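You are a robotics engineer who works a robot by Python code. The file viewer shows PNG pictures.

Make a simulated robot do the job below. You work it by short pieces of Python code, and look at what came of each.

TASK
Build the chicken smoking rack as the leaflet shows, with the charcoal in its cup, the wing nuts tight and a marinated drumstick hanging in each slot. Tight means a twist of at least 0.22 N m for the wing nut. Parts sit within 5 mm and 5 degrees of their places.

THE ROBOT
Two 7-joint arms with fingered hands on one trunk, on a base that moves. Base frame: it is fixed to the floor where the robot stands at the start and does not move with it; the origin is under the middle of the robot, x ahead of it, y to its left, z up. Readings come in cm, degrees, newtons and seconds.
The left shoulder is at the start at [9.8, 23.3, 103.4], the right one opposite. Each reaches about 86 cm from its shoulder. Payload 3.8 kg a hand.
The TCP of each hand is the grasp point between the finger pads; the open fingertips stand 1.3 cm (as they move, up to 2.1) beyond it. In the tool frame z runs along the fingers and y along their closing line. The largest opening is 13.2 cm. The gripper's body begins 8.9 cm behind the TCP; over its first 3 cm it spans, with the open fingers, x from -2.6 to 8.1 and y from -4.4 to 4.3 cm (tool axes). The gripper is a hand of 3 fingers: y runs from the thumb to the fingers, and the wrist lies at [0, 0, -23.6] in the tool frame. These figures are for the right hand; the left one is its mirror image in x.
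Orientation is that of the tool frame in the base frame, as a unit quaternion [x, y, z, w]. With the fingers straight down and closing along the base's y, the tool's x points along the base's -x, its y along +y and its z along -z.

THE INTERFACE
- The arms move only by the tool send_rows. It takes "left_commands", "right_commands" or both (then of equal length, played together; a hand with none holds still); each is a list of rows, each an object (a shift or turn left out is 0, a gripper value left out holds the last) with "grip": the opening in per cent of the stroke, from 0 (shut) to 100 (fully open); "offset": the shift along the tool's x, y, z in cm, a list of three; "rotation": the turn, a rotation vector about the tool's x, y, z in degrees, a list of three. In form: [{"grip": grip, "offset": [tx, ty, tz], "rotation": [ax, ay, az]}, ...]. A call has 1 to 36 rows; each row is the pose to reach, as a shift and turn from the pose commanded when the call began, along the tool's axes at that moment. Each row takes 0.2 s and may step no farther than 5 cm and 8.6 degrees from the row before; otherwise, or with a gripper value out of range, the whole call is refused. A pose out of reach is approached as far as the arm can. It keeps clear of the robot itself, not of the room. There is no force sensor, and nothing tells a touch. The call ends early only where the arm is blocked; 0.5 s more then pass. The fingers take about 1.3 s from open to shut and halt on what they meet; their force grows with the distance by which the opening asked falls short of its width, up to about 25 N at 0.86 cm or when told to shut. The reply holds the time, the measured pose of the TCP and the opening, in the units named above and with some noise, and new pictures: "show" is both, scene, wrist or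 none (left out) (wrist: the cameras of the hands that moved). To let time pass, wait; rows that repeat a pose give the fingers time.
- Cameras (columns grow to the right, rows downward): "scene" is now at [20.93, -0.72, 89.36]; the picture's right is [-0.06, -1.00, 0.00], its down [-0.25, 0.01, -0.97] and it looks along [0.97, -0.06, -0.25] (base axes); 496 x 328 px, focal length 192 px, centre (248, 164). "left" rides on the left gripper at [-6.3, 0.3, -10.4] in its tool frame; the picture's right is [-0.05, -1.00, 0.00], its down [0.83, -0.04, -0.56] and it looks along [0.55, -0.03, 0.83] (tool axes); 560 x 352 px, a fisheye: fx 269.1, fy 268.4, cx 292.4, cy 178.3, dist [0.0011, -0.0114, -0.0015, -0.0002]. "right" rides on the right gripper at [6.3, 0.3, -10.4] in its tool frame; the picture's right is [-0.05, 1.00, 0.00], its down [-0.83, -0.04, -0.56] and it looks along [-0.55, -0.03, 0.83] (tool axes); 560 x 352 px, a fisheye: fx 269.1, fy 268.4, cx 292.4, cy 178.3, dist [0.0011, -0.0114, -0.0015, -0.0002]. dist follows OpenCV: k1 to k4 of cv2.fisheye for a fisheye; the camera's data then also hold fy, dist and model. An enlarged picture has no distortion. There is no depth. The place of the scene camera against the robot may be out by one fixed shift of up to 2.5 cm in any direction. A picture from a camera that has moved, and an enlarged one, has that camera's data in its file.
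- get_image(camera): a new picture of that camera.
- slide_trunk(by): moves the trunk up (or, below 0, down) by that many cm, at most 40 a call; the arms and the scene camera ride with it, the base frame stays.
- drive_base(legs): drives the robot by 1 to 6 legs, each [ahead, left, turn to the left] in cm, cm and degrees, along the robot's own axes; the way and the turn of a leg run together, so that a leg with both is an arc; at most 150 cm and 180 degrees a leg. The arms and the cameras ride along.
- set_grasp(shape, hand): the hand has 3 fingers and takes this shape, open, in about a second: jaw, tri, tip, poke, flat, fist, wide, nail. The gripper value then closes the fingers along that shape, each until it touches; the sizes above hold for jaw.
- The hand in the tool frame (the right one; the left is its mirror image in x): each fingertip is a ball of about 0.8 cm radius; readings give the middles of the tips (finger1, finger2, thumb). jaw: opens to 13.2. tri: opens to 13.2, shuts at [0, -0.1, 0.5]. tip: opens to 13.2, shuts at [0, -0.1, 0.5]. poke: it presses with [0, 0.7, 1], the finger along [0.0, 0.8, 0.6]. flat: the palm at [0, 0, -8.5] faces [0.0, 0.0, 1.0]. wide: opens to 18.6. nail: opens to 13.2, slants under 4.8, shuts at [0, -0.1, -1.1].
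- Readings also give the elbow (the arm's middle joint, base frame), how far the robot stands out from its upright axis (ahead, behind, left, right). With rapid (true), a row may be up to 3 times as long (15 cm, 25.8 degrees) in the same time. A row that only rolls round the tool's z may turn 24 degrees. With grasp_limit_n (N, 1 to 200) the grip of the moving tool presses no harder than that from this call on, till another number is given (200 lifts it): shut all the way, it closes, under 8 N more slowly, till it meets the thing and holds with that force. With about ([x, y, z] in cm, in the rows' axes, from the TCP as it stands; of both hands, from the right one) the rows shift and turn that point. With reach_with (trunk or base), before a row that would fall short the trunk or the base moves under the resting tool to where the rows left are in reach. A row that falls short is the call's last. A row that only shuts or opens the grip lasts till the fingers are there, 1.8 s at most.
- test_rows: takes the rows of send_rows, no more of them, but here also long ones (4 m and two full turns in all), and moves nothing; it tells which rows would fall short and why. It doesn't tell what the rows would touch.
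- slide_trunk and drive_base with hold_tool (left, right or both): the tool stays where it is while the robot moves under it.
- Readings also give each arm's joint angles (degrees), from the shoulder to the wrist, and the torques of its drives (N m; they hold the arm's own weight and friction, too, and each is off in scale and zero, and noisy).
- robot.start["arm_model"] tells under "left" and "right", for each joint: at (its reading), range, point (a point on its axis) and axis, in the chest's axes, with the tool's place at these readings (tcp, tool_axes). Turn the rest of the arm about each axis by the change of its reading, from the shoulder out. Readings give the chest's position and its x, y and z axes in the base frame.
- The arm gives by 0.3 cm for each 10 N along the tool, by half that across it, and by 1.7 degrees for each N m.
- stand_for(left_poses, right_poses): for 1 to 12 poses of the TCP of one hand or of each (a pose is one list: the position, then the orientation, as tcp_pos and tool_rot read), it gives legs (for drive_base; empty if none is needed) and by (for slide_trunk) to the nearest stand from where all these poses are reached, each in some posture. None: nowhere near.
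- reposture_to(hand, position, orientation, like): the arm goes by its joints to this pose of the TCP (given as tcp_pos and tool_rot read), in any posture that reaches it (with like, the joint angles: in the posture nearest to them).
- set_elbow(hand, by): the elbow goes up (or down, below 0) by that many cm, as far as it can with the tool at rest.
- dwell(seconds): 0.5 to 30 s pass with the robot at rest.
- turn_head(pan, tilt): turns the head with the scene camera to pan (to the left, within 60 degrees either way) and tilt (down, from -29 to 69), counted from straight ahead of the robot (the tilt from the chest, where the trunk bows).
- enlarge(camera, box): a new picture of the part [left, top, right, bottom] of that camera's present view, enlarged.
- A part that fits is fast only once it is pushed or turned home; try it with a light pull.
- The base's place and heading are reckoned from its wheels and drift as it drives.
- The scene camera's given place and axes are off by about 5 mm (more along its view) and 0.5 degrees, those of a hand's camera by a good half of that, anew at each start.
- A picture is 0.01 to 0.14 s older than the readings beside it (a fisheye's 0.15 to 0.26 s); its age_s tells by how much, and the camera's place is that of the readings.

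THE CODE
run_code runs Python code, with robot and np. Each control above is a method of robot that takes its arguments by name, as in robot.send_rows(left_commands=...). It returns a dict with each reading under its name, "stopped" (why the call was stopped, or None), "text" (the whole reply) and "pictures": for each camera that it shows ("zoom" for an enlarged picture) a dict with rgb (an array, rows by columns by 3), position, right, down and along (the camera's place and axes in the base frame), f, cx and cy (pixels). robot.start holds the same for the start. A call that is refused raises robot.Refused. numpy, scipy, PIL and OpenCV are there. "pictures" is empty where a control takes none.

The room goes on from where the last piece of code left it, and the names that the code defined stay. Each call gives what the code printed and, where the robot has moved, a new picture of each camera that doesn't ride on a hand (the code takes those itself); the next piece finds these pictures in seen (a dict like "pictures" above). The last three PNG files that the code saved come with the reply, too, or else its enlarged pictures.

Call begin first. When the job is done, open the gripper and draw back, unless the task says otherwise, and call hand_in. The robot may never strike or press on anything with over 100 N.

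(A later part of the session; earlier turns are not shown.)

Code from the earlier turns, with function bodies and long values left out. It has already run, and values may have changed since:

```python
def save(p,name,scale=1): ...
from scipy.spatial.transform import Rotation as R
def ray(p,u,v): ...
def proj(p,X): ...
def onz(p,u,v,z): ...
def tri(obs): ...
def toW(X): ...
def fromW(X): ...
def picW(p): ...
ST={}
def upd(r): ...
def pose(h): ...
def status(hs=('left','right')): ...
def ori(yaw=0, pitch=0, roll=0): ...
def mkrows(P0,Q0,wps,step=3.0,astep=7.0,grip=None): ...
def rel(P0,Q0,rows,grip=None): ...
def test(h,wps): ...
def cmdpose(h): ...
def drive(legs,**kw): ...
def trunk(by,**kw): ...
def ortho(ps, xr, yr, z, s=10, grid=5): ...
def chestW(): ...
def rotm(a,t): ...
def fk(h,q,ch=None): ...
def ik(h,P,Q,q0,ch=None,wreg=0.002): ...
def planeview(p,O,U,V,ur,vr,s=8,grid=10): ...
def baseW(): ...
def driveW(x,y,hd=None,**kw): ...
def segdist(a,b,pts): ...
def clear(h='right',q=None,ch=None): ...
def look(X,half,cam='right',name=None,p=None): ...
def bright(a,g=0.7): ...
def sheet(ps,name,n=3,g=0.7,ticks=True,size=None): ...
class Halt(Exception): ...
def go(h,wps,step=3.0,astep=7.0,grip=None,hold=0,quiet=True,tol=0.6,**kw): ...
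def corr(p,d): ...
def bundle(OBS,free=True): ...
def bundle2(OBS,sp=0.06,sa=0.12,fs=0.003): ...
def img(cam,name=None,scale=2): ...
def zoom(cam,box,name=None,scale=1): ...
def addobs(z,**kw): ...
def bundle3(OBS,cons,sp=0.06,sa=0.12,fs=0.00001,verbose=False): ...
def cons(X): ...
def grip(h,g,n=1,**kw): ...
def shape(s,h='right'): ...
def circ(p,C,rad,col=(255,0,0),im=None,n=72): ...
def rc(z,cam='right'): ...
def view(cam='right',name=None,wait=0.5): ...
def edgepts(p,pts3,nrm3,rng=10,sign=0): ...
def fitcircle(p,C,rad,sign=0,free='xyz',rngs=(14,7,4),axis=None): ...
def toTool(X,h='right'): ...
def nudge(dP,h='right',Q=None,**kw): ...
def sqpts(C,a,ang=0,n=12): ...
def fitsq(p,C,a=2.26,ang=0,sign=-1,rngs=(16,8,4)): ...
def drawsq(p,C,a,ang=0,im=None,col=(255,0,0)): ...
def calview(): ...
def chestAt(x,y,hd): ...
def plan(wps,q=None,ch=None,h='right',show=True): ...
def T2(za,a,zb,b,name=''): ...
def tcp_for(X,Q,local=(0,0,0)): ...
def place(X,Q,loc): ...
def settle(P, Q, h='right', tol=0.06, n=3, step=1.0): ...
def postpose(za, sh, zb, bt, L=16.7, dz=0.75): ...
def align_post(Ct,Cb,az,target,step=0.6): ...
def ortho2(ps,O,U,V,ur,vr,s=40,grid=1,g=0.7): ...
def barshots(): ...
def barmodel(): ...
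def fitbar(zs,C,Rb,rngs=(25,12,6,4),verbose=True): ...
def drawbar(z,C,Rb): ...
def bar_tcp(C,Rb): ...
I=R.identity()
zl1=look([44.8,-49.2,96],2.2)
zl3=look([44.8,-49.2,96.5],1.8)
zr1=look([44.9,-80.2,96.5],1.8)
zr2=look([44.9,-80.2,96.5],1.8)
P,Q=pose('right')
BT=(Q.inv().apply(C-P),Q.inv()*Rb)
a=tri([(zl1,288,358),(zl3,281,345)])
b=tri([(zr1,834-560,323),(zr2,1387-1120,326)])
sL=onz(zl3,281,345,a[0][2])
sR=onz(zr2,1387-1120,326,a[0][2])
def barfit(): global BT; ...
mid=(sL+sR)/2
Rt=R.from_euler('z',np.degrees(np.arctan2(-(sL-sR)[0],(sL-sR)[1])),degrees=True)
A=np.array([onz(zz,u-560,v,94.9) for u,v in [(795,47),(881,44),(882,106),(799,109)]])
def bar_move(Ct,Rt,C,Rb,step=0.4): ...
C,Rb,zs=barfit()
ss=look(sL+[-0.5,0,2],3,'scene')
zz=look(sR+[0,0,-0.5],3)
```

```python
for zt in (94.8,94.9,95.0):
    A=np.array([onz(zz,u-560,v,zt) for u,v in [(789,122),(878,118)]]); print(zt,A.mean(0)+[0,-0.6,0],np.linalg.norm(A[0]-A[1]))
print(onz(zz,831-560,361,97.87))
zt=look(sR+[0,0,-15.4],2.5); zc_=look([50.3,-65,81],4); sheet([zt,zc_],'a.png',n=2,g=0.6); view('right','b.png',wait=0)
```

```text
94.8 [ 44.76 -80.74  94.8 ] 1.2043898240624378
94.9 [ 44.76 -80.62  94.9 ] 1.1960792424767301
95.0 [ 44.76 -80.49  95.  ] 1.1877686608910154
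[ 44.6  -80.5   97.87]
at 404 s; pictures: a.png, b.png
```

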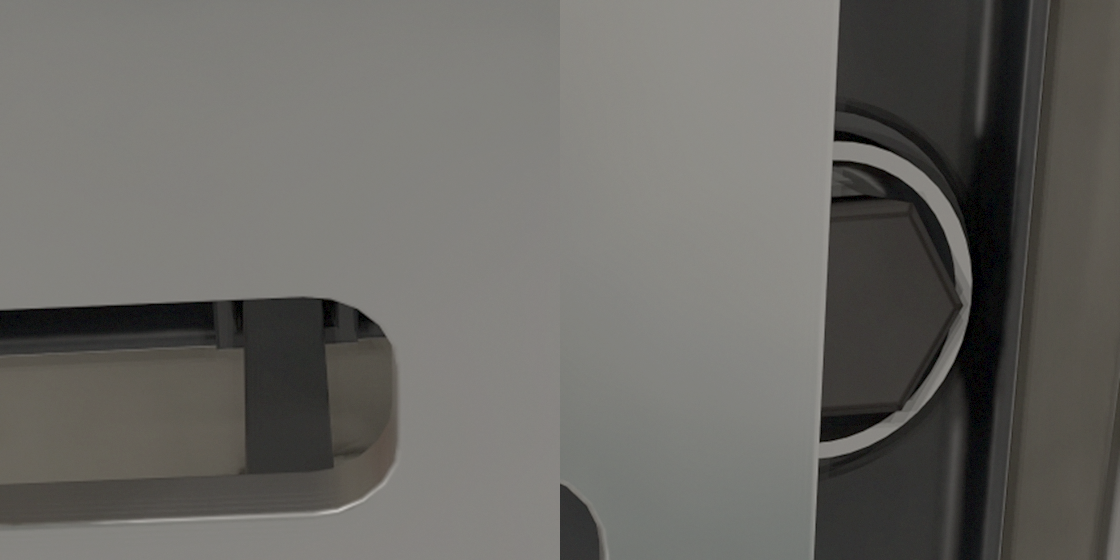

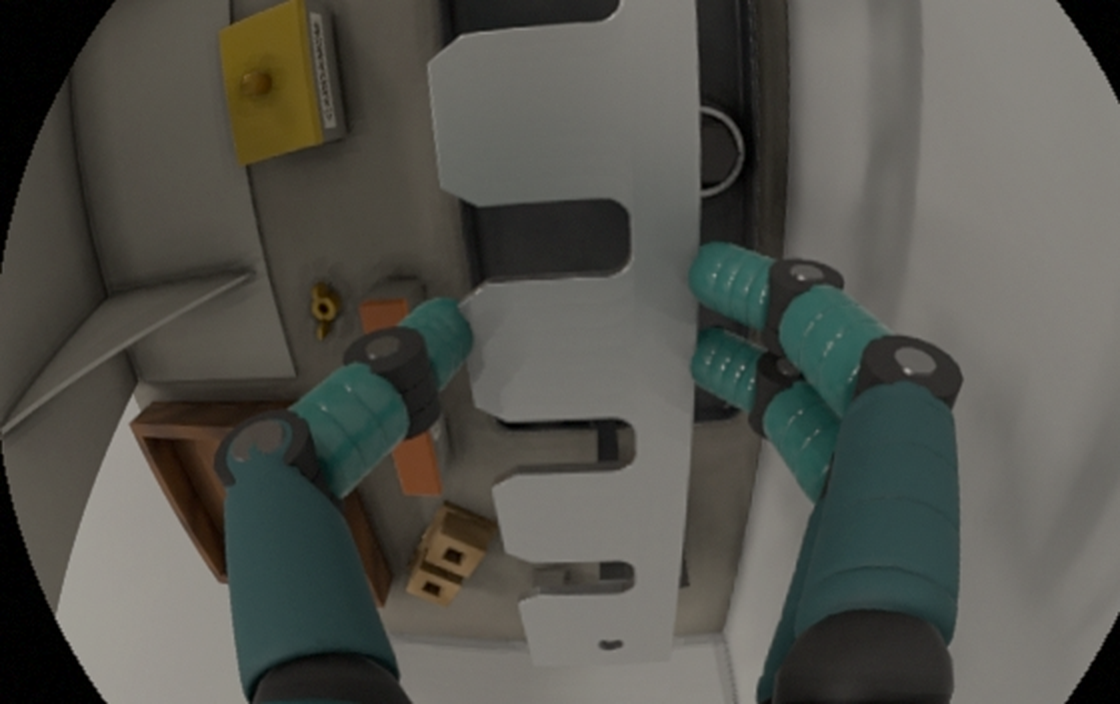

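```python
bar_move(C+[0.04,0,0],R.from_euler('z',0.42,degrees=True)*Rb,C,Rb)
C,Rb,zs=barfit()
view('scene',wait=0); ss=look(sL+[-0.5,0,2],3,'scene')
zz=look(sR+[0,0,-0.5],3); save(bright(zz['rgb']),'b.png'); save(bright(ss['rgb']),'c.png',2)
```

```text
right at [ 44.29 -67.09  98.18] err [-0.11  0.1  -0.02] ang [-0.17  0.12  0.06] w 4.97
n 337 med 0.28 in1.5 0.93 C [ 44.77 -64.85  97.92] rot [ 0.11  0.16 -0.  ] holes [ 44.77 -49.35  97.95] [ 44.77 -80.35  97.89]
at 405 s; pictures: scene, b.png, c.png
```

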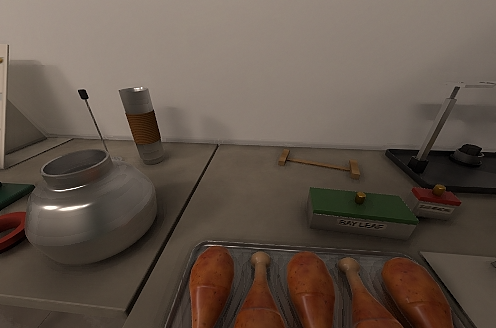

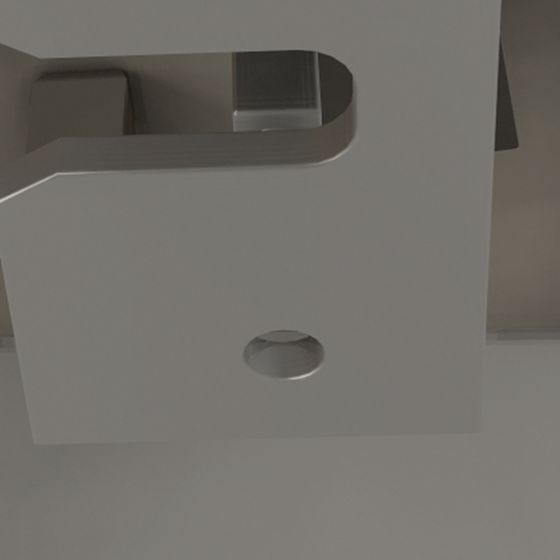

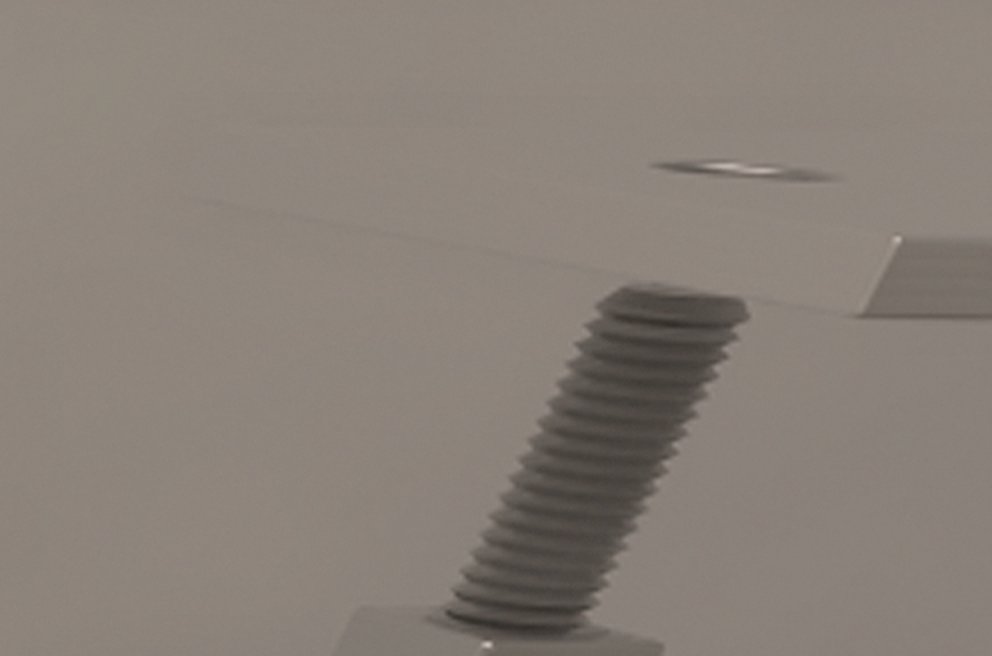

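```python
A=np.array([onz(zz,u,v,94.95) for u,v in [(232,114),(321,110)]]); post=A.mean(0)+[0,-0.6,0]; hole=onz(zz,284.5,354.5,97.89); print(post,hole)
if abs(post[0]-hole[0])<0.1:
    nudge([0,0,-0.95],step=0.2,hold=1,quiet=False); print(ST['right_joint torques'],ST['right_fingertips'])
    C,Rb,zs=barfit()
    view('scene',wait=0); ss=look(sL+[-0.5,0,2],3,'scene')
    zz=look(sR+[0,0,-0.5],3); save(bright(zz['rgb']),'b.png'); save(bright(ss['rgb']),'c.png',2)
```

```text
[ 44.81 -80.36  94.95] [ 44.79 -80.32  97.89]
right at [ 44.35 -67.05  97.26] err [-0.06  0.14  0.01] ang [-0.17  0.12  0.06] w 4.97
[5.34, 10.83, 3.98, -3.35, 0.19, -0.03, -0.02] [[1.22, 3.26, 0.55], [-1.22, 3.34, 0.53], [0.0, -3.41, 0.34]]
n 338 med 0.28 in1.5 0.91 C [ 44.63 -64.91  96.89] rot [-0.07  0.28 -0.05] holes [ 44.65 -49.41  96.87] [ 44.62 -80.41  96.91]
at 407 s; pictures: scene, b.png, c.png
```

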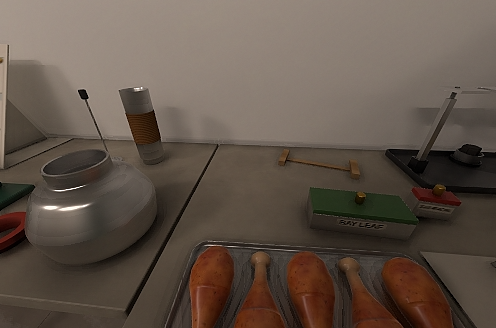

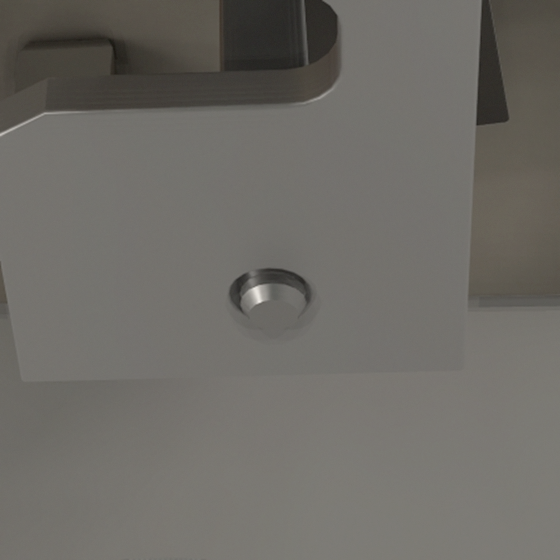

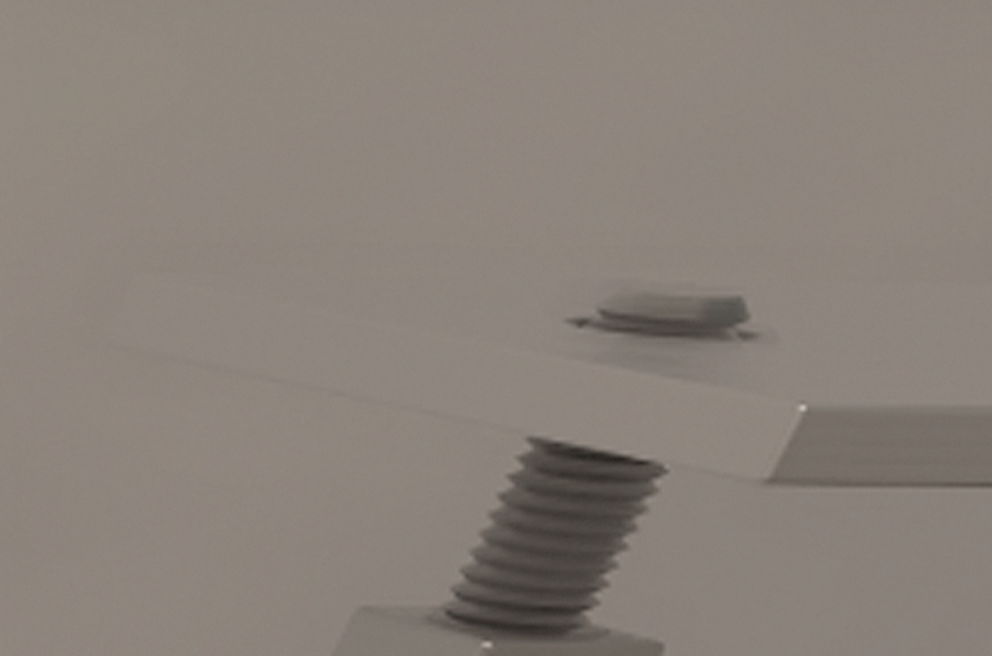

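```python
nudge([0,0,-1.0],step=0.2,hold=1,quiet=False); print(ST['right_joint torques'],ST['right_fingertips'])
C,Rb,zs=barfit()
nudge([0,0,95.33-C[2]],step=0.15,hold=1,quiet=False); print(ST['right_joint torques'],ST['right_fingertips'])
C,Rb,zs=barfit()
print(grip('right',56))
C,Rb,zs=barfit(); Cbar,Rbar=C,Rb
view('scene',wait=0); ss=look(sL+[-0.5,0,1],3,'scene')
zz=look(sR+[0,0,-0.5],3); save(bright(zz['rgb']),'b.png'); save(bright(ss['rgb']),'c.png',2)
nudge([0,0,6],step=1.5,quiet=False)
view('right','a.png')
```

```text
right at [ 44.34 -67.07  96.2 ] err [-0.07  0.12 -0.05] ang [-0.17  0.12  0.06] w 4.97
[4.54, 11.5, 4.01, -3.83, 0.12, -0.02, 0.0] [[1.22, 3.26, 0.55], [-1.22, 3.34, 0.53], [0.0, -3.41, 0.34]]
n 339 med 0.28 in1.5 0.92 C [ 44.76 -64.88  95.92] rot [-0.11  0.16  0.09] holes [ 44.74 -49.38  95.89] [ 44.79 -80.38  95.95]
right at [ 44.27 -67.06  95.69] err [-0.14  0.13  0.03] ang [-0.06  0.17 -0.08] w 4.97
[4.69, 11.37, 3.41, -2.94, 0.12, -0.06, 0.02] [[1.22, 3.26, 0.55], [-1.22, 3.34, 0.53], [0.0, -3.41, 0.34]]
n 343 med 0.27 in1.5 0.91 C [ 44.64 -64.92  95.35] rot [0.01 0.15 0.02] holes [ 44.63 -49.42  95.35] [ 44.65 -80.42  95.34]
7.3
n 365 med 0.26 in1.5 0.92 C [ 44.76 -64.85  95.44] rot [ 0.01 -0.15  0.07] holes [ 44.74 -49.35  95.44] [ 44.78 -80.35  95.43]
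right at [ 44.32 -67.02 101.61] err [-0.09  0.17 -0.05] ang [ 0.01 -0.04 -0.2 ] w 7.34
at 414 s; pictures: scene, b.png, c.png, a.png
```

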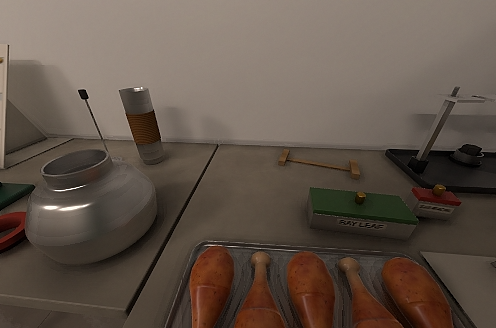

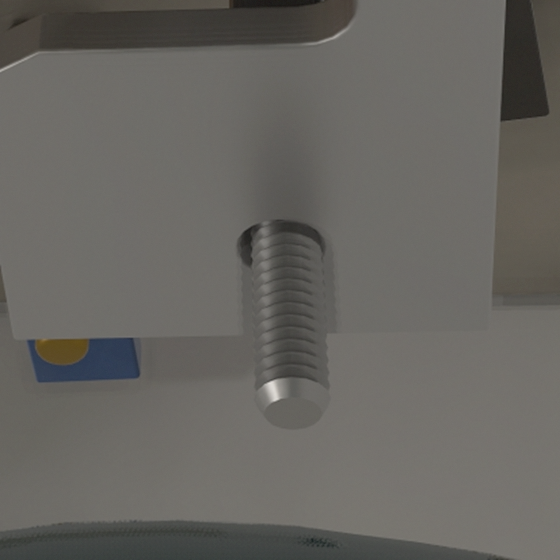

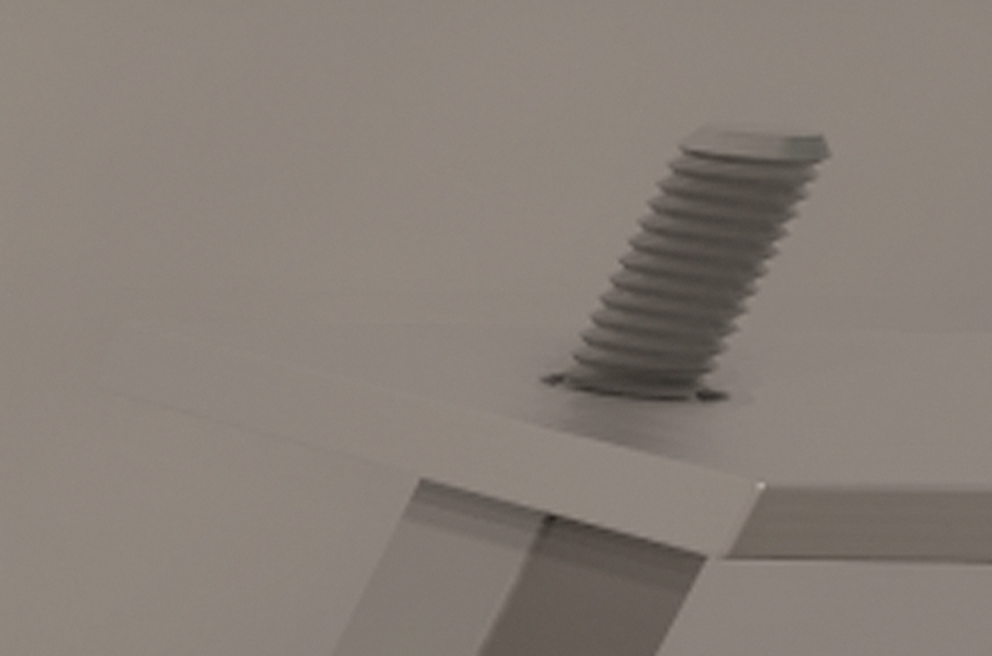

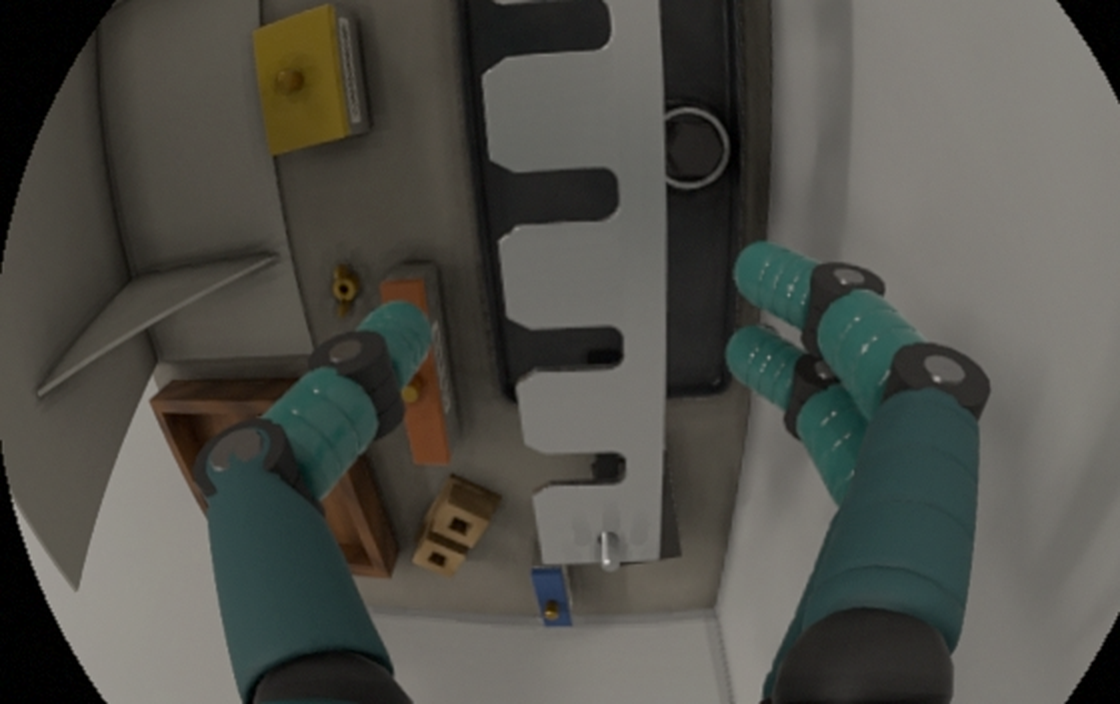

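```python
N1=np.array([27,-73,79.2])
plan([([32,-68,102],ori(-90,0)),([27,-70,92],ori(-90,0)),([27,-73,80],ori(-90,0))])
r=go('right',[([32,-68,102],ori(-90,0)),([28,-70,92],ori(-90,0))],grip=30,quiet=False); status(['right']); print(clear())
p=view('right','a.png'); zn1=look(N1,2.6); zn1w=look(N1,8)
r=go('right',[([29,-73,92],ori(-30,0))],quiet=False); print(clear())
p2=view('right'); zn2=look(N1,2.6); zn2w=look(N1,8)
sheet([zn1,zn2,zn1w,zn2w],'b.png',n=2)
```

```text
[ 32 -68 102] q [ 64. 137. -89.  95. 122. -69.   1.] err 0.0 clr [15.8 18.4 12.4 14.8] elbow [  3.6 -66.2 134.7] wrist [ 32.  -68.  125.6]
[ 27 -70  92] q [  64.  137. -108.  103.  121.  -50.   -2.] err 0.0 clr [16.6  9.7  7.4  9.7] elbow [  3.5 -66.7 133.8] wrist [ 27.  -70.  115.6]
[ 27 -73  80] q [  69.  118. -134.   90.  139.  -30.  -19.] err 0.0 clr [14.8  4.   7.4 11.4] elbow [ 11.8 -65.9 128.4] wrist [ 27.  -73.  103.6]
right at [ 27.77 -69.82  91.94] err [-0.23  0.18 -0.06] ang [0. 0. 0.] w 3.96
t 415.9 base [-18.59 -20.39] 34.7 chest [-20.01 -21.56 118.31] trunk [-48.0, 0.1]
right [ 27.77 -69.82  91.94] x [-0.  1.  0.] y [1. 0. 0.] z [ 0.  0. -1.] w 3.96 jaw
   q [66.6, 135.5, -108.6, 101.4, 118.7, -51.4, -0.1] elbow [  3.67 -67.23 133.08] tq [-0.96, 7.51, 4.12, -2.36, -0.02, -0.15, -0.05]
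[16.85 10.14  8.24 10.49]
right at [ 28.89 -72.83  92.08] err [-0.11  0.17  0.08] ang [0.15 0.17 0.1 ] w 3.96
[16.96 10.36  9.47  6.57]
at 419 s; pictures: scene, a.png, b.png
```

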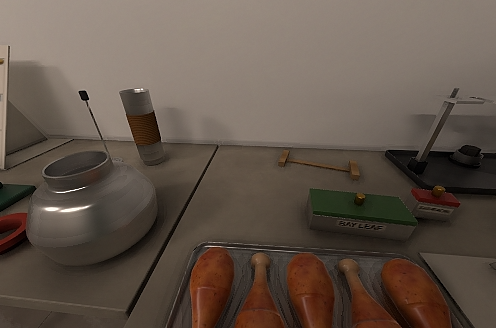

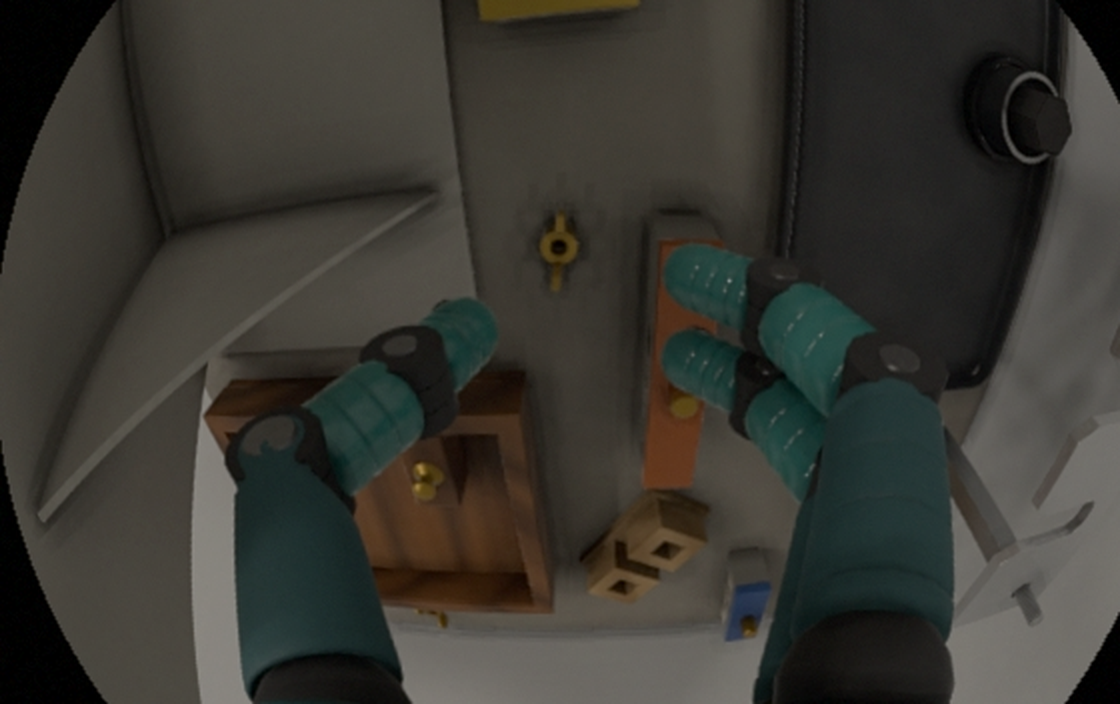

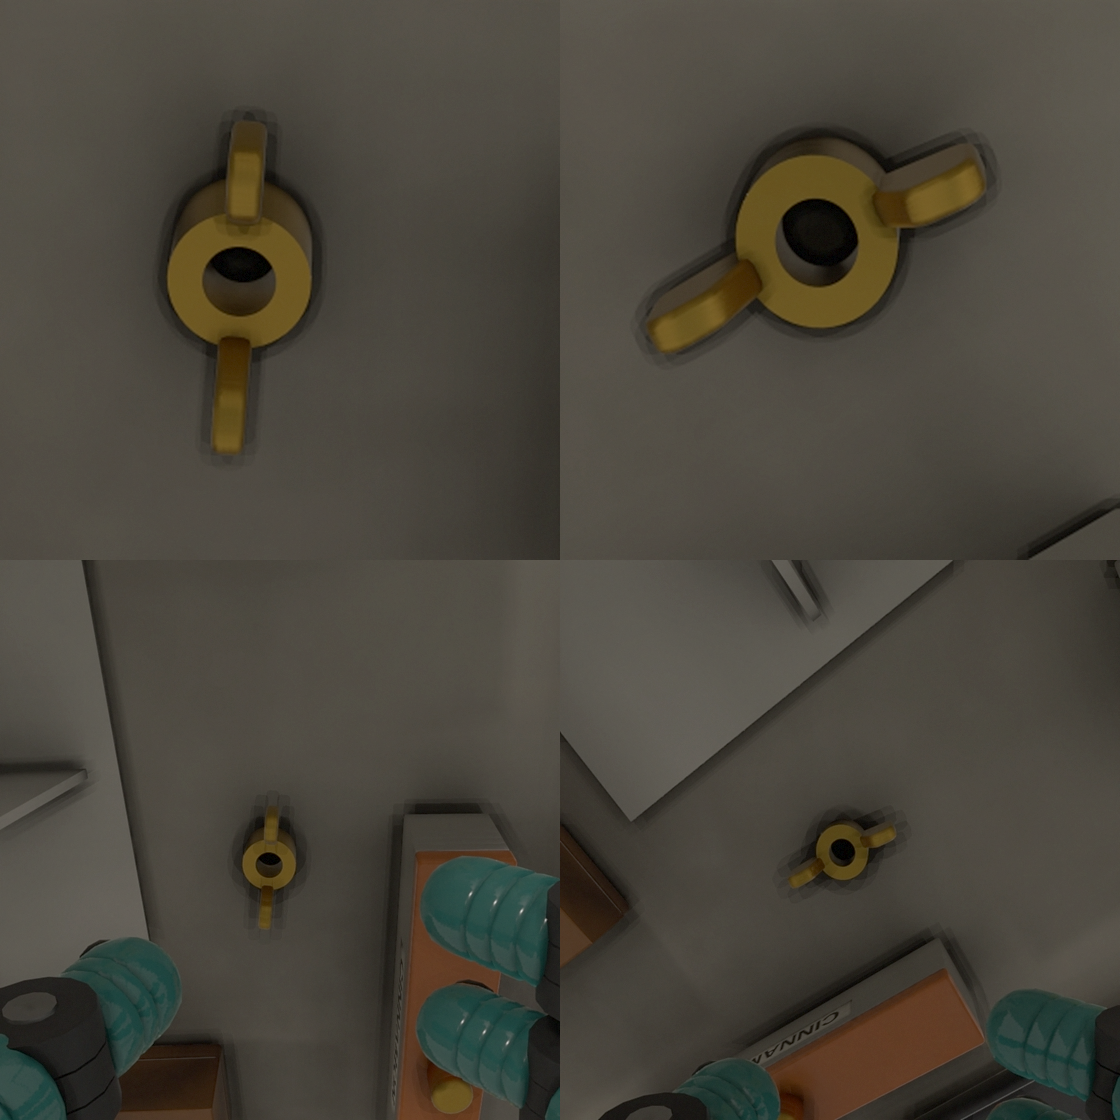

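```python
n1=T2(zn1,(239.5,281),zn2,(818,242),'hub top')
for zz in (79.1,79.3,79.5):
    print(zz,fitcircle(zn1,onz(zn1,239.5,281,zz),0.8,free='xyr',rngs=(8,4)),fitcircle(zn2,onz(zn2,818-560,242,zz),0.8,free='xyr',rngs=(8,4)))
T2(zn1,(228,452),zn2,(657,338),'wing -y tip'); T2(zn1,(246,160),zn2,(972,184),'wing +y top');T2(zn1,(249,122),zn2,(972,160),'wing +y low')
T2(zn1w,(404,815),zn2w,(936,939),'tin bottom corner'); T2(zn1w,(416,851),zn2w,(945,968),'lid corner'); T2(zn1w,(516,851),zn2w,(985,1040),'lid corner2')
T2(zn1w,(86,774),zn2w,(817,617),'rib foot')
print(onz(zn2w,632-560,822-560,78.3),onz(zn1w,83,0,78.3))
```

```text
hub top [ 26.45 -73.02  78.86] [0.02, 0.02]
79.1 (array([ 26.48, -72.96,  79.1 ]), np.float64(0.8534798622056062), 0.2306131438953848) (array([ 26.41, -72.99,  79.1 ]), np.float64(0.8489432647545877), 0.2312167246823893)
79.3 (array([ 26.5 , -72.88,  79.3 ]), np.float64(0.8460399739191992), 0.21509374876091747) (array([ 26.38, -72.96,  79.3 ]), np.float64(0.8416123101763211), 0.22098655286781904)
79.5 (array([ 26.51, -72.8 ,  79.5 ]), np.float64(0.8387864678068467), 0.20428416121760806) (array([ 26.36, -72.92,  79.5 ]), np.float64(0.8343776895220589), 0.23368380004369366)
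wing -y tip [ 26.19 -74.84  79.75] [0.03, 0.03]
wing +y top [ 26.73 -71.26  79.75] [0.0, 0.0]
wing +y low [ 26.71 -71.24  78.48] [0.0, 0.0]
tin bottom corner [ 30.95 -72.02  77.75] [0.01, 0.01]
lid corner [ 30.92 -71.91  81.17] [0.01, 0.01]
lid corner2 [ 33.8  -72.01  81.39] [0.03, 0.03]
rib foot [ 20.93 -70.03  78.11] [0.01, 0.01]
[ 21.89 -78.37  78.3 ] [ 22.13 -64.32  78.3 ]
at 419 s; pictures: none, as the robot has not moved
```

```python
r=go('right',[([34,-66,100],ori(-90,0))],quiet=False)
pA=view('right','a.png')
r=go('right',[([30,-58,106],ori(-90,0))],quiet=False)
pB=view('right','b.png')
```

```text
right at [ 33.77 -65.9   99.87] err [-0.23  0.1  -0.13] ang [0.18 0.18 0.  ] w 3.96
right at [ 30.01 -57.87 105.98] err [ 0.01  0.13 -0.02] ang [-0.07 -0.15  0.  ] w 3.96
at 424 s; pictures: scene, a.png, b.png
```

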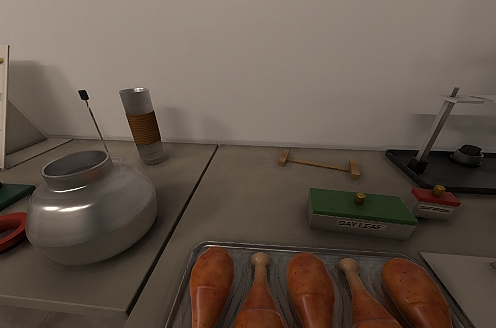

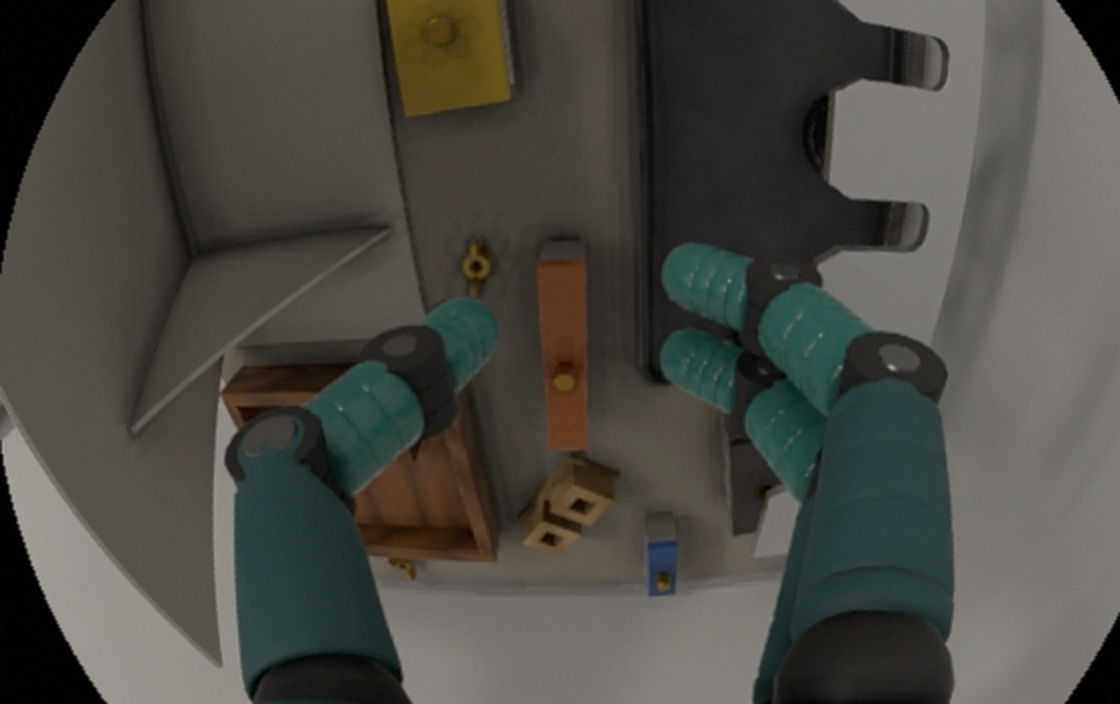

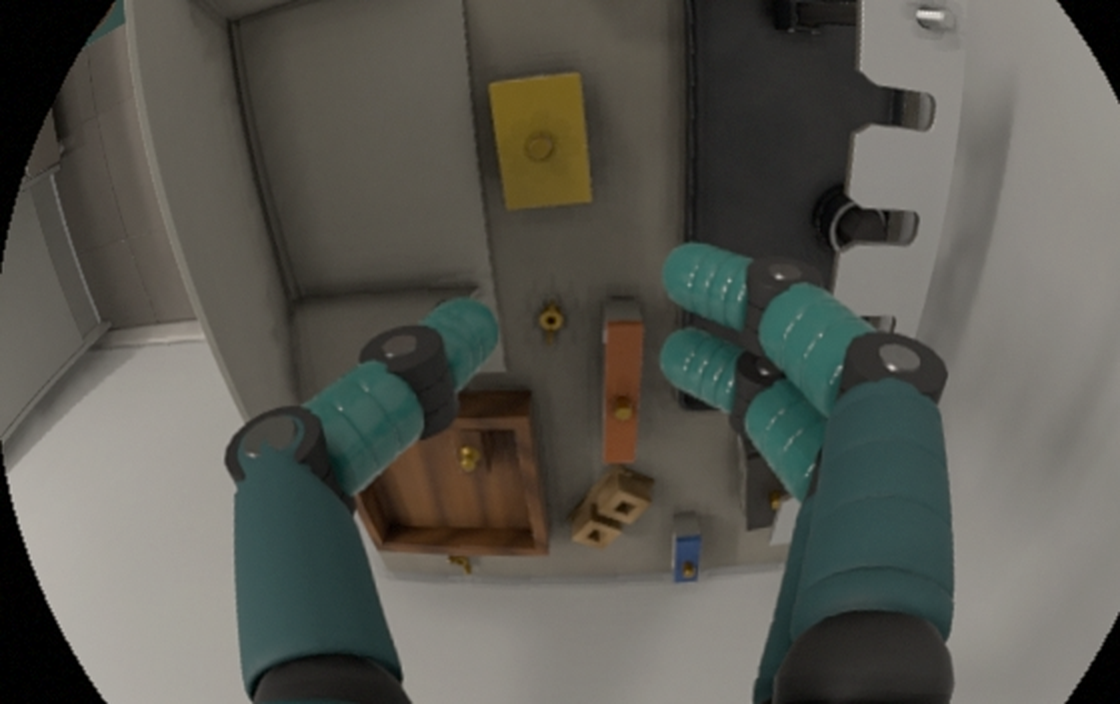

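```python
def edge_xz(obs):
    A=[];b=[]
    for p,u,v in obs:
        o,dv=ray(p,u/2,v/2); n=np.array([dv[2],-dv[0]]); n/=np.linalg.norm(n); A.append(n); b.append(n@o[[0,2]])
    return np.linalg.lstsq(np.array(A),np.array(b),rcond=None)[0]
ez=edge_xz([(pA,221,667),(pA,45,470),(pB,150,150),(pB,205,325)]); print(ez)
o,dv=ray(pA,221/2,667/2); print(o+dv*(ez[0]-o[0])/dv[0])
LEAF=np.array([[2.5+(ez[0]-2.5)*t,y,78.3+(ez[1]-78.3)*t] for t in np.linspace(0,1,15) for y in np.linspace(-78.4,-35.5,30)])
Qn=R.from_euler('y',-6,degrees=True)*ori(-98,0); print(Qn.as_matrix())
plan([([29,-70,95],Qn),([26.3,-73,86],Qn),([26.3,-73,79.7],Qn)])
ch=chestAt(-18,-46,25); q0=ik('right',[32,-66,108],ori(-90,0),np.array([100,100,-85,104,110,-95,50.]),ch)[0]
plan([([29,-70,95],Qn),([26.3,-73,86],Qn),([26.3,-73,79.7],Qn)],q=q0,ch=ch)
```

```text
[ 18.31 104.49]
[ 18.31 -78.08 104.46]
[[ 0.14  0.98  0.1 ]
 [ 0.99 -0.14  0.  ]
 [ 0.01  0.1  -0.99]]
[ 29 -70  95] q [  72.  141. -107.  104.  115.  -52.    9.] err 0.0 clr [20.8 11.7  5.1  7.5] elbow [  0.5 -67.7 133.1] wrist [ 26.5 -70.  118.5]
[ 26.3 -73.   86. ] q [  78.  135. -128.   99.  117.  -37.    2.] err 0.0 clr [20.8  3.   1.5  6.8] elbow [  3.1 -68.3 130.5] wrist [ 23.8 -73.  109.5]
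[ 26.3 -73.   79.7] q [  84.  125. -146.   94.  127.  -24.   -5.] err 0.0 clr [19.8 -0.5  1.2  9.5] elbow [  8.2 -67.6 128.1] wrist [ 23.8 -73.  103.2]
[ 29 -70  95] q [ 89. 109. -94. 128.  91. -67.  71.] err 0.0 clr [20.  11.7  5.1  7.5] elbow [ 10.4 -93.1 128.5] wrist [ 26.5 -70.  118.5]
[ 26.3 -73.   86. ] q [  78.  107. -102.  130.   76.  -52.   76.] err 0.0 clr [19.4  3.   1.5  6.8] elbow [ 10.8 -93.3 127.1] wrist [ 23.8 -73.  109.5]
[ 26.3 -73.   79.7] q [  71.   99. -106.  125.   66.  -44.   84.] err 0.0 clr [16.7 -0.   1.2  9.5] elbow [ 14.1 -91.7 124.4] wrist [ 23.8 -73.  103.2]
at 424 s; pictures: none, as the robot has not moved
```

```python
N1=np.array([26.45,-72.95,79.25])
Qn=R.from_euler('y',2,degrees=True)*ori(-188,0)
Pn=tcp_for(N1+[0,0,0.0],Qn,(-0.08,0.83,0.5))
plan([([30,-68,100],ori(-140,0)),(Pn+[0.5,0,10],Qn),(Pn,Qn)])
print(grip('right',40),ST['right_fingertips'])
r=go('right',[([30,-68,100],ori(-140,0)),(Pn+[0.7,0,10],Qn)],quiet=False); print(clear(),ST['right_joint angles'])
r=go('right',[(Pn+[0.3,0,4],Qn)],step=1.5,quiet=False); print(clear(),ST['right_joint angles'])
p=view('right','a.png'); zn=look(N1,2.6,name='b.png')
```

```text
[ 30 -68 100] q [ 63. 139. -92. 100. 122. -64.  52.] err 0.0 clr [20.7 17.7  7.1 13.6] elbow [  2.4 -66.2 135.1] wrist [ 30.  -68.  123.6]
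[ 27.  -72.   89.8] q [  55.  131. -108.   97.  130.  -46.   88.] err 0.0 clr [20.7  8.6  4.7 13. ] elbow [  6.6 -65.9 133.6] wrist [ 27.9 -72.  113.5]
[ 26.5 -72.   79.8] q [  55.  117. -121.   92.  140.  -30.   81.] err 0.0 clr [18.4  2.8  4.6 14. ] elbow [ 12.7 -65.3 128.7] wrist [ 27.4 -72.  103.5]
5.27 [[1.2, 3.38, 0.48], [-1.17, 3.38, 0.54], [-0.03, -3.53, 0.39]]
right at [ 27.11 -71.81  89.76] err [-0.12  0.16 -0.09] ang [ 0.21 -0.01  0.07] w 5.28
[20.74  8.56  4.83 13.08] [54.9, 130.8, -107.4, 97.0, 129.8, -45.4, 88.3]
right at [ 26.84 -71.82  83.86] err [0.01 0.15 0.01] ang [ 0.2  -0.26  0.22] w 5.28
[19.99  4.61  4.59 15.28] [54.7, 123.0, -115.3, 95.1, 133.7, -35.6, 85.7]
at 430 s; pictures: scene, a.png, b.png
```

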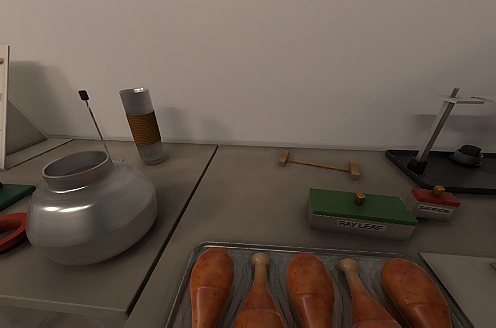

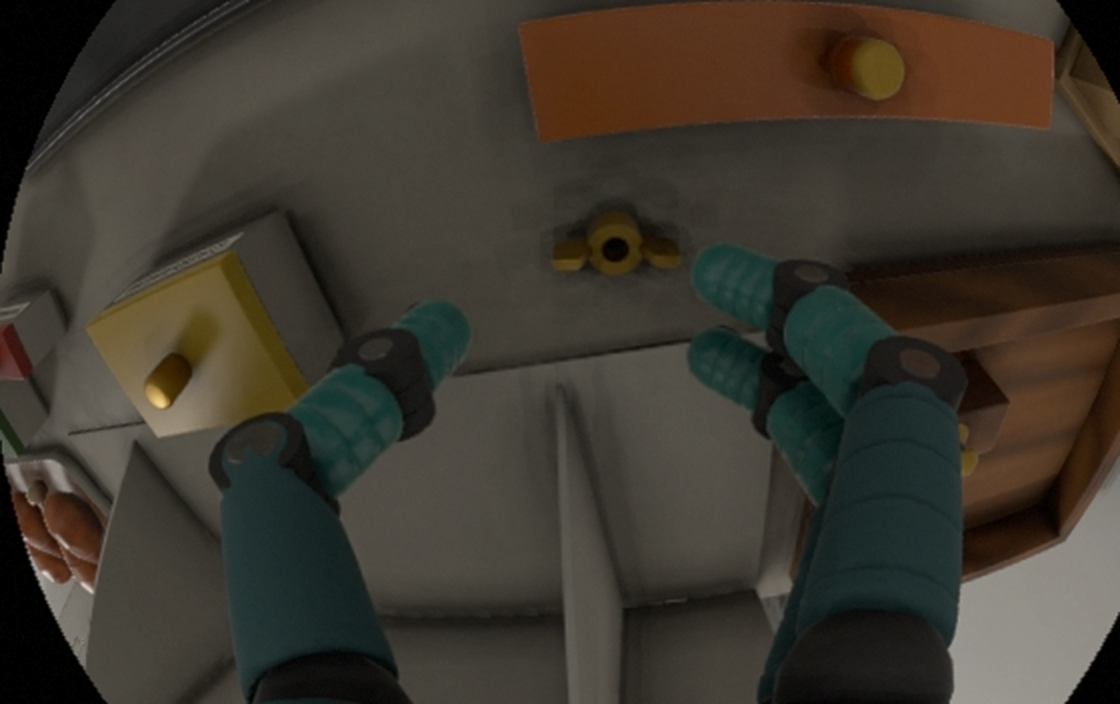

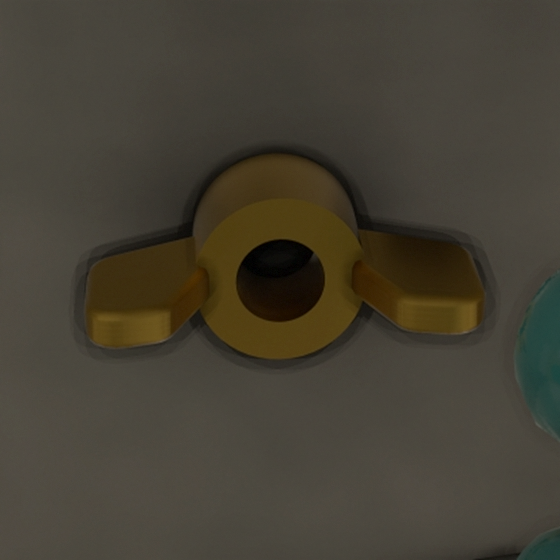

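```python
print(tri([(zn1,239.5,281),(zn2,818-560,242),(zn,280.5,280)]))
for zz in (79.1,79.25,79.4): print(fitcircle(zn,onz(zn,280.5,280,zz),0.85,free='xyr',rngs=(8,4)))
w=onz(zn,484,316,80.1)-onz(zn,87,330,80.1); print(np.linalg.norm(w),np.degrees(np.arctan2(w[1],w[0])))
N1=fitcircle(zn,onz(zn,280.5,280,79.25),0.85,free='xyr',rngs=(8,4))[0]
Qn=R.from_euler('y',1.5,degrees=True)*ori(np.degrees(np.arctan2(w[1],w[0]))-90,0)
Pn=tcp_for(N1,Qn,(-0.08,0.83,0.5))
r=go('right',[(Pn+[0,0,1.3],Qn)],step=1,quiet=False); tq=np.array(ST['right_joint torques'])
settle(Pn,Qn,tol=0.08,step=0.4); print(clear(),np.array(ST['right_joint torques'])-tq)
p=view('right'); za=look(N1,3.6)
c=fitcircle(za,N1,0.85,free='xyr',rngs=(10,4)); print(c,toTool(c[0]))
save(bright(za['rgb']),'a.png')
```

```text
(array([ 26.44, -73.01,  78.95]), [0.03, 0.02, 0.03])
(array([ 26.48, -73.03,  79.1 ]), np.float64(0.8474744077792384), 0.12498315291451106)
(array([ 26.55, -73.03,  79.25]), np.float64(0.8390066705688102), 0.15669984275506893)
(array([ 26.61, -73.03,  79.4 ]), np.float64(0.830547311527697), 0.14476847133402646)
3.6985280562658422 -98.73206302112587
right at [ 26.47 -71.97  81.2 ] err [-0.17  0.08  0.05] ang [-0.34 -0.25 -0.06] w 5.28
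right at [ 26.68 -71.87  79.82] err [-0.08  0.35 -0.03] ang [-0.28 -0.15  0.09] w 5.28
settled [ 26.67 -72.05  79.81] err [ 0.03 -0.   -0.04] ang [-0.34 -0.25  0.09]
[18.51  2.72  4.45 17.1 ] [ 0.52  0.65 -0.32  0.78 -0.18 -0.07  0.  ]
(array([ 26.58, -72.93,  79.25]), np.float64(0.8423782982627632), 0.1805855929915178) [0.06 0.87 0.57]
at 434 s; pictures: scene, a.png
```

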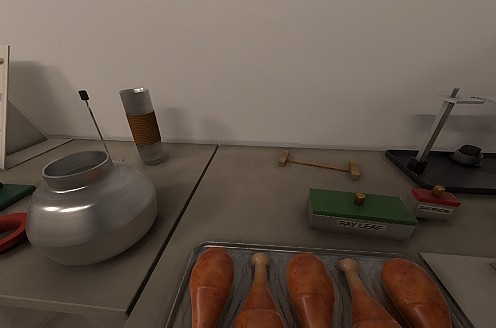

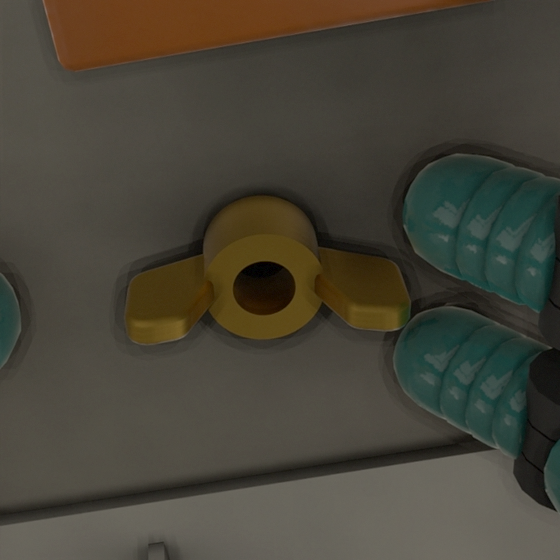

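```python
print(grip('right',0,grasp_limit_n=6),ST['right_fingertips'])
view('right',wait=1.0); za=look(N1,3.2); print(ST['right_fingertips'],ST['right_grip_width'])
nudge([0,0,0.6],step=0.3,quiet=False)
view('right',wait=1.0); zb=look(N1+[0,0,0.6],3.2); print(ST['right_fingertips'],ST['right_grip_width'])
sheet([za,zb],'a.png',n=2)
```

```text
1.76 [[1.12, 1.91, 0.56], [-1.22, 0.97, 0.55], [-0.04, -2.12, 0.35]]
[[1.15, 1.38, 0.64], [-1.23, 0.52, 0.5], [0.01, -1.53, 0.39]] 0.72
right at [ 26.6  -72.09  80.42] err [-0.15  0.21  0.02] ang [-0.34 -0.25 -0.02] w 0.32
[[1.2, 1.19, 0.58], [-1.21, 0.17, 0.39], [-0.01, -0.99, 0.28]] 0.33
at 439 s; pictures: scene, a.png
```

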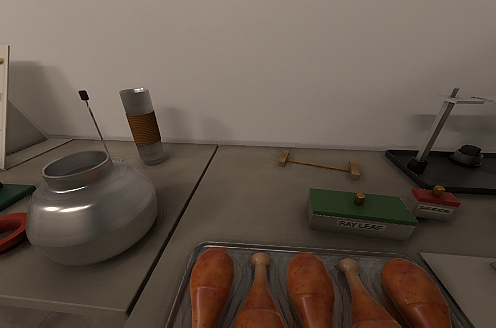

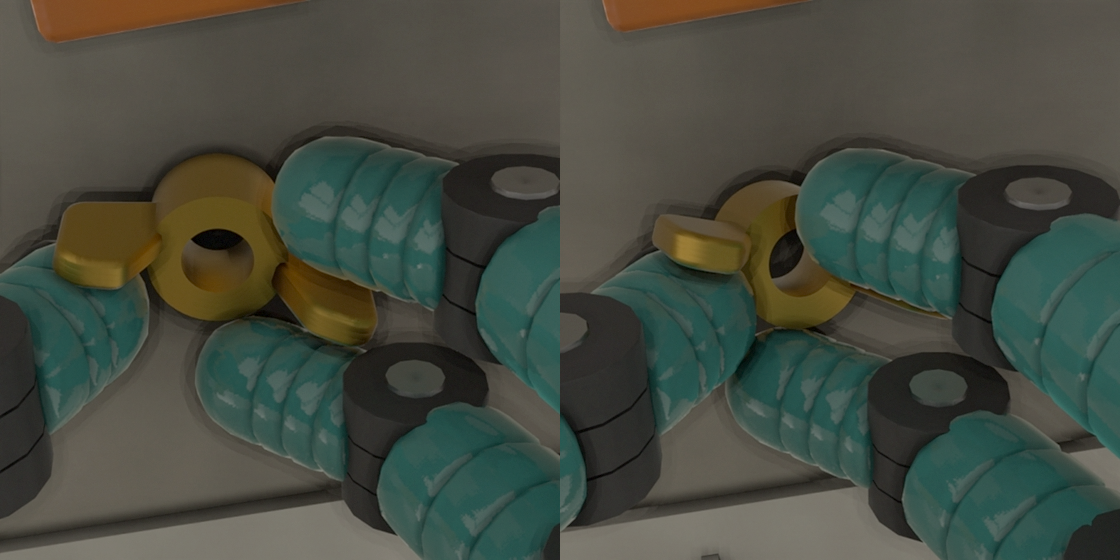

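```python
print(tri([(pA,405/2,116/2),(pB,505/2,209/2)]),tri([(pA,511/2,101/2),(pB,591/2,203/2)]),tri([(pA,541/2,263/2),(pB,607/2,322/2)]))
print(pose('right')[0],cmdpose('right')[0])
```

```text
(array([ 24.49, -62.5 ,  81.75]), [0.02, 0.02]) (array([ 30.33, -62.43,  81.78]), [0.02, 0.02]) (array([ 31.05, -72.28,  80.91]), [0.04, 0.04])
[ 26.62 -72.1   80.42] [ 26.75 -72.3   80.4 ]
at 439 s; pictures: none, as the robot has not moved
```

```python
P0,Q0=cmdpose('right'); Q1=R.from_euler('y',1.5,degrees=True)*ori(-188.7+55,0)
r=go('right',[([26.8,-68.4,P0[2]-0.15],Q0),([28.2,-67.0,P0[2]-0.15],Q1)],step=1.3,astep=8,quiet=False); print(ST['right_fingertips'],clear())
view('right',wait=0.5); P,Q=pose('right'); za=look(P-[0,0,0.6],3.2); save(bright(za['rgb']),'a.png')
```

```text
right at [ 27.91 -66.86  80.36] err [-0.29  0.14  0.11] ang [0.07 0.1  0.14] w 0.3
[[1.22, 1.1, 0.45], [-1.28, 0.05, 0.35], [-0.01, -0.99, 0.28]] [18.65  3.93  5.88 16.47]
at 442 s; pictures: scene, a.png
```

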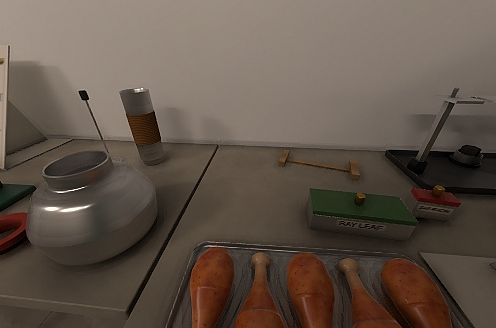

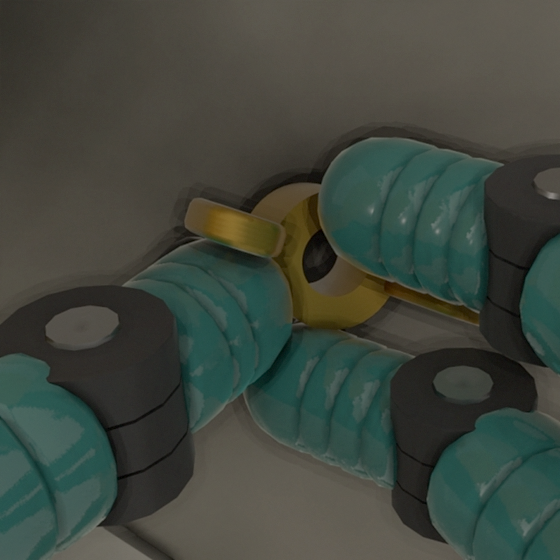

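```python
nudge([0,0,-0.2],step=0.2)
ims=[]
for g in (8,15,23):
    print(grip('right',g)); view(); ims.append(look(P-[0,0,0.6],3.2))
nudge([0,0,4.5],step=1,quiet=False)
view(); ims.append(look(P-[0,0,0.9],3.2))
sheet(ims,'a.png',n=2)
```

```text
right at [ 27.93 -66.84  80.32] err [-0.27  0.16  0.27] ang [ 0.18 -0.02 -0.02] w 0.24
0.99
2.08
3.1
right at [ 28.04 -66.9   84.55] err [-0.16  0.1  -0.  ] ang [ 0.18  0.1  -0.02] w 3.14
at 449 s; pictures: scene, a.png
```

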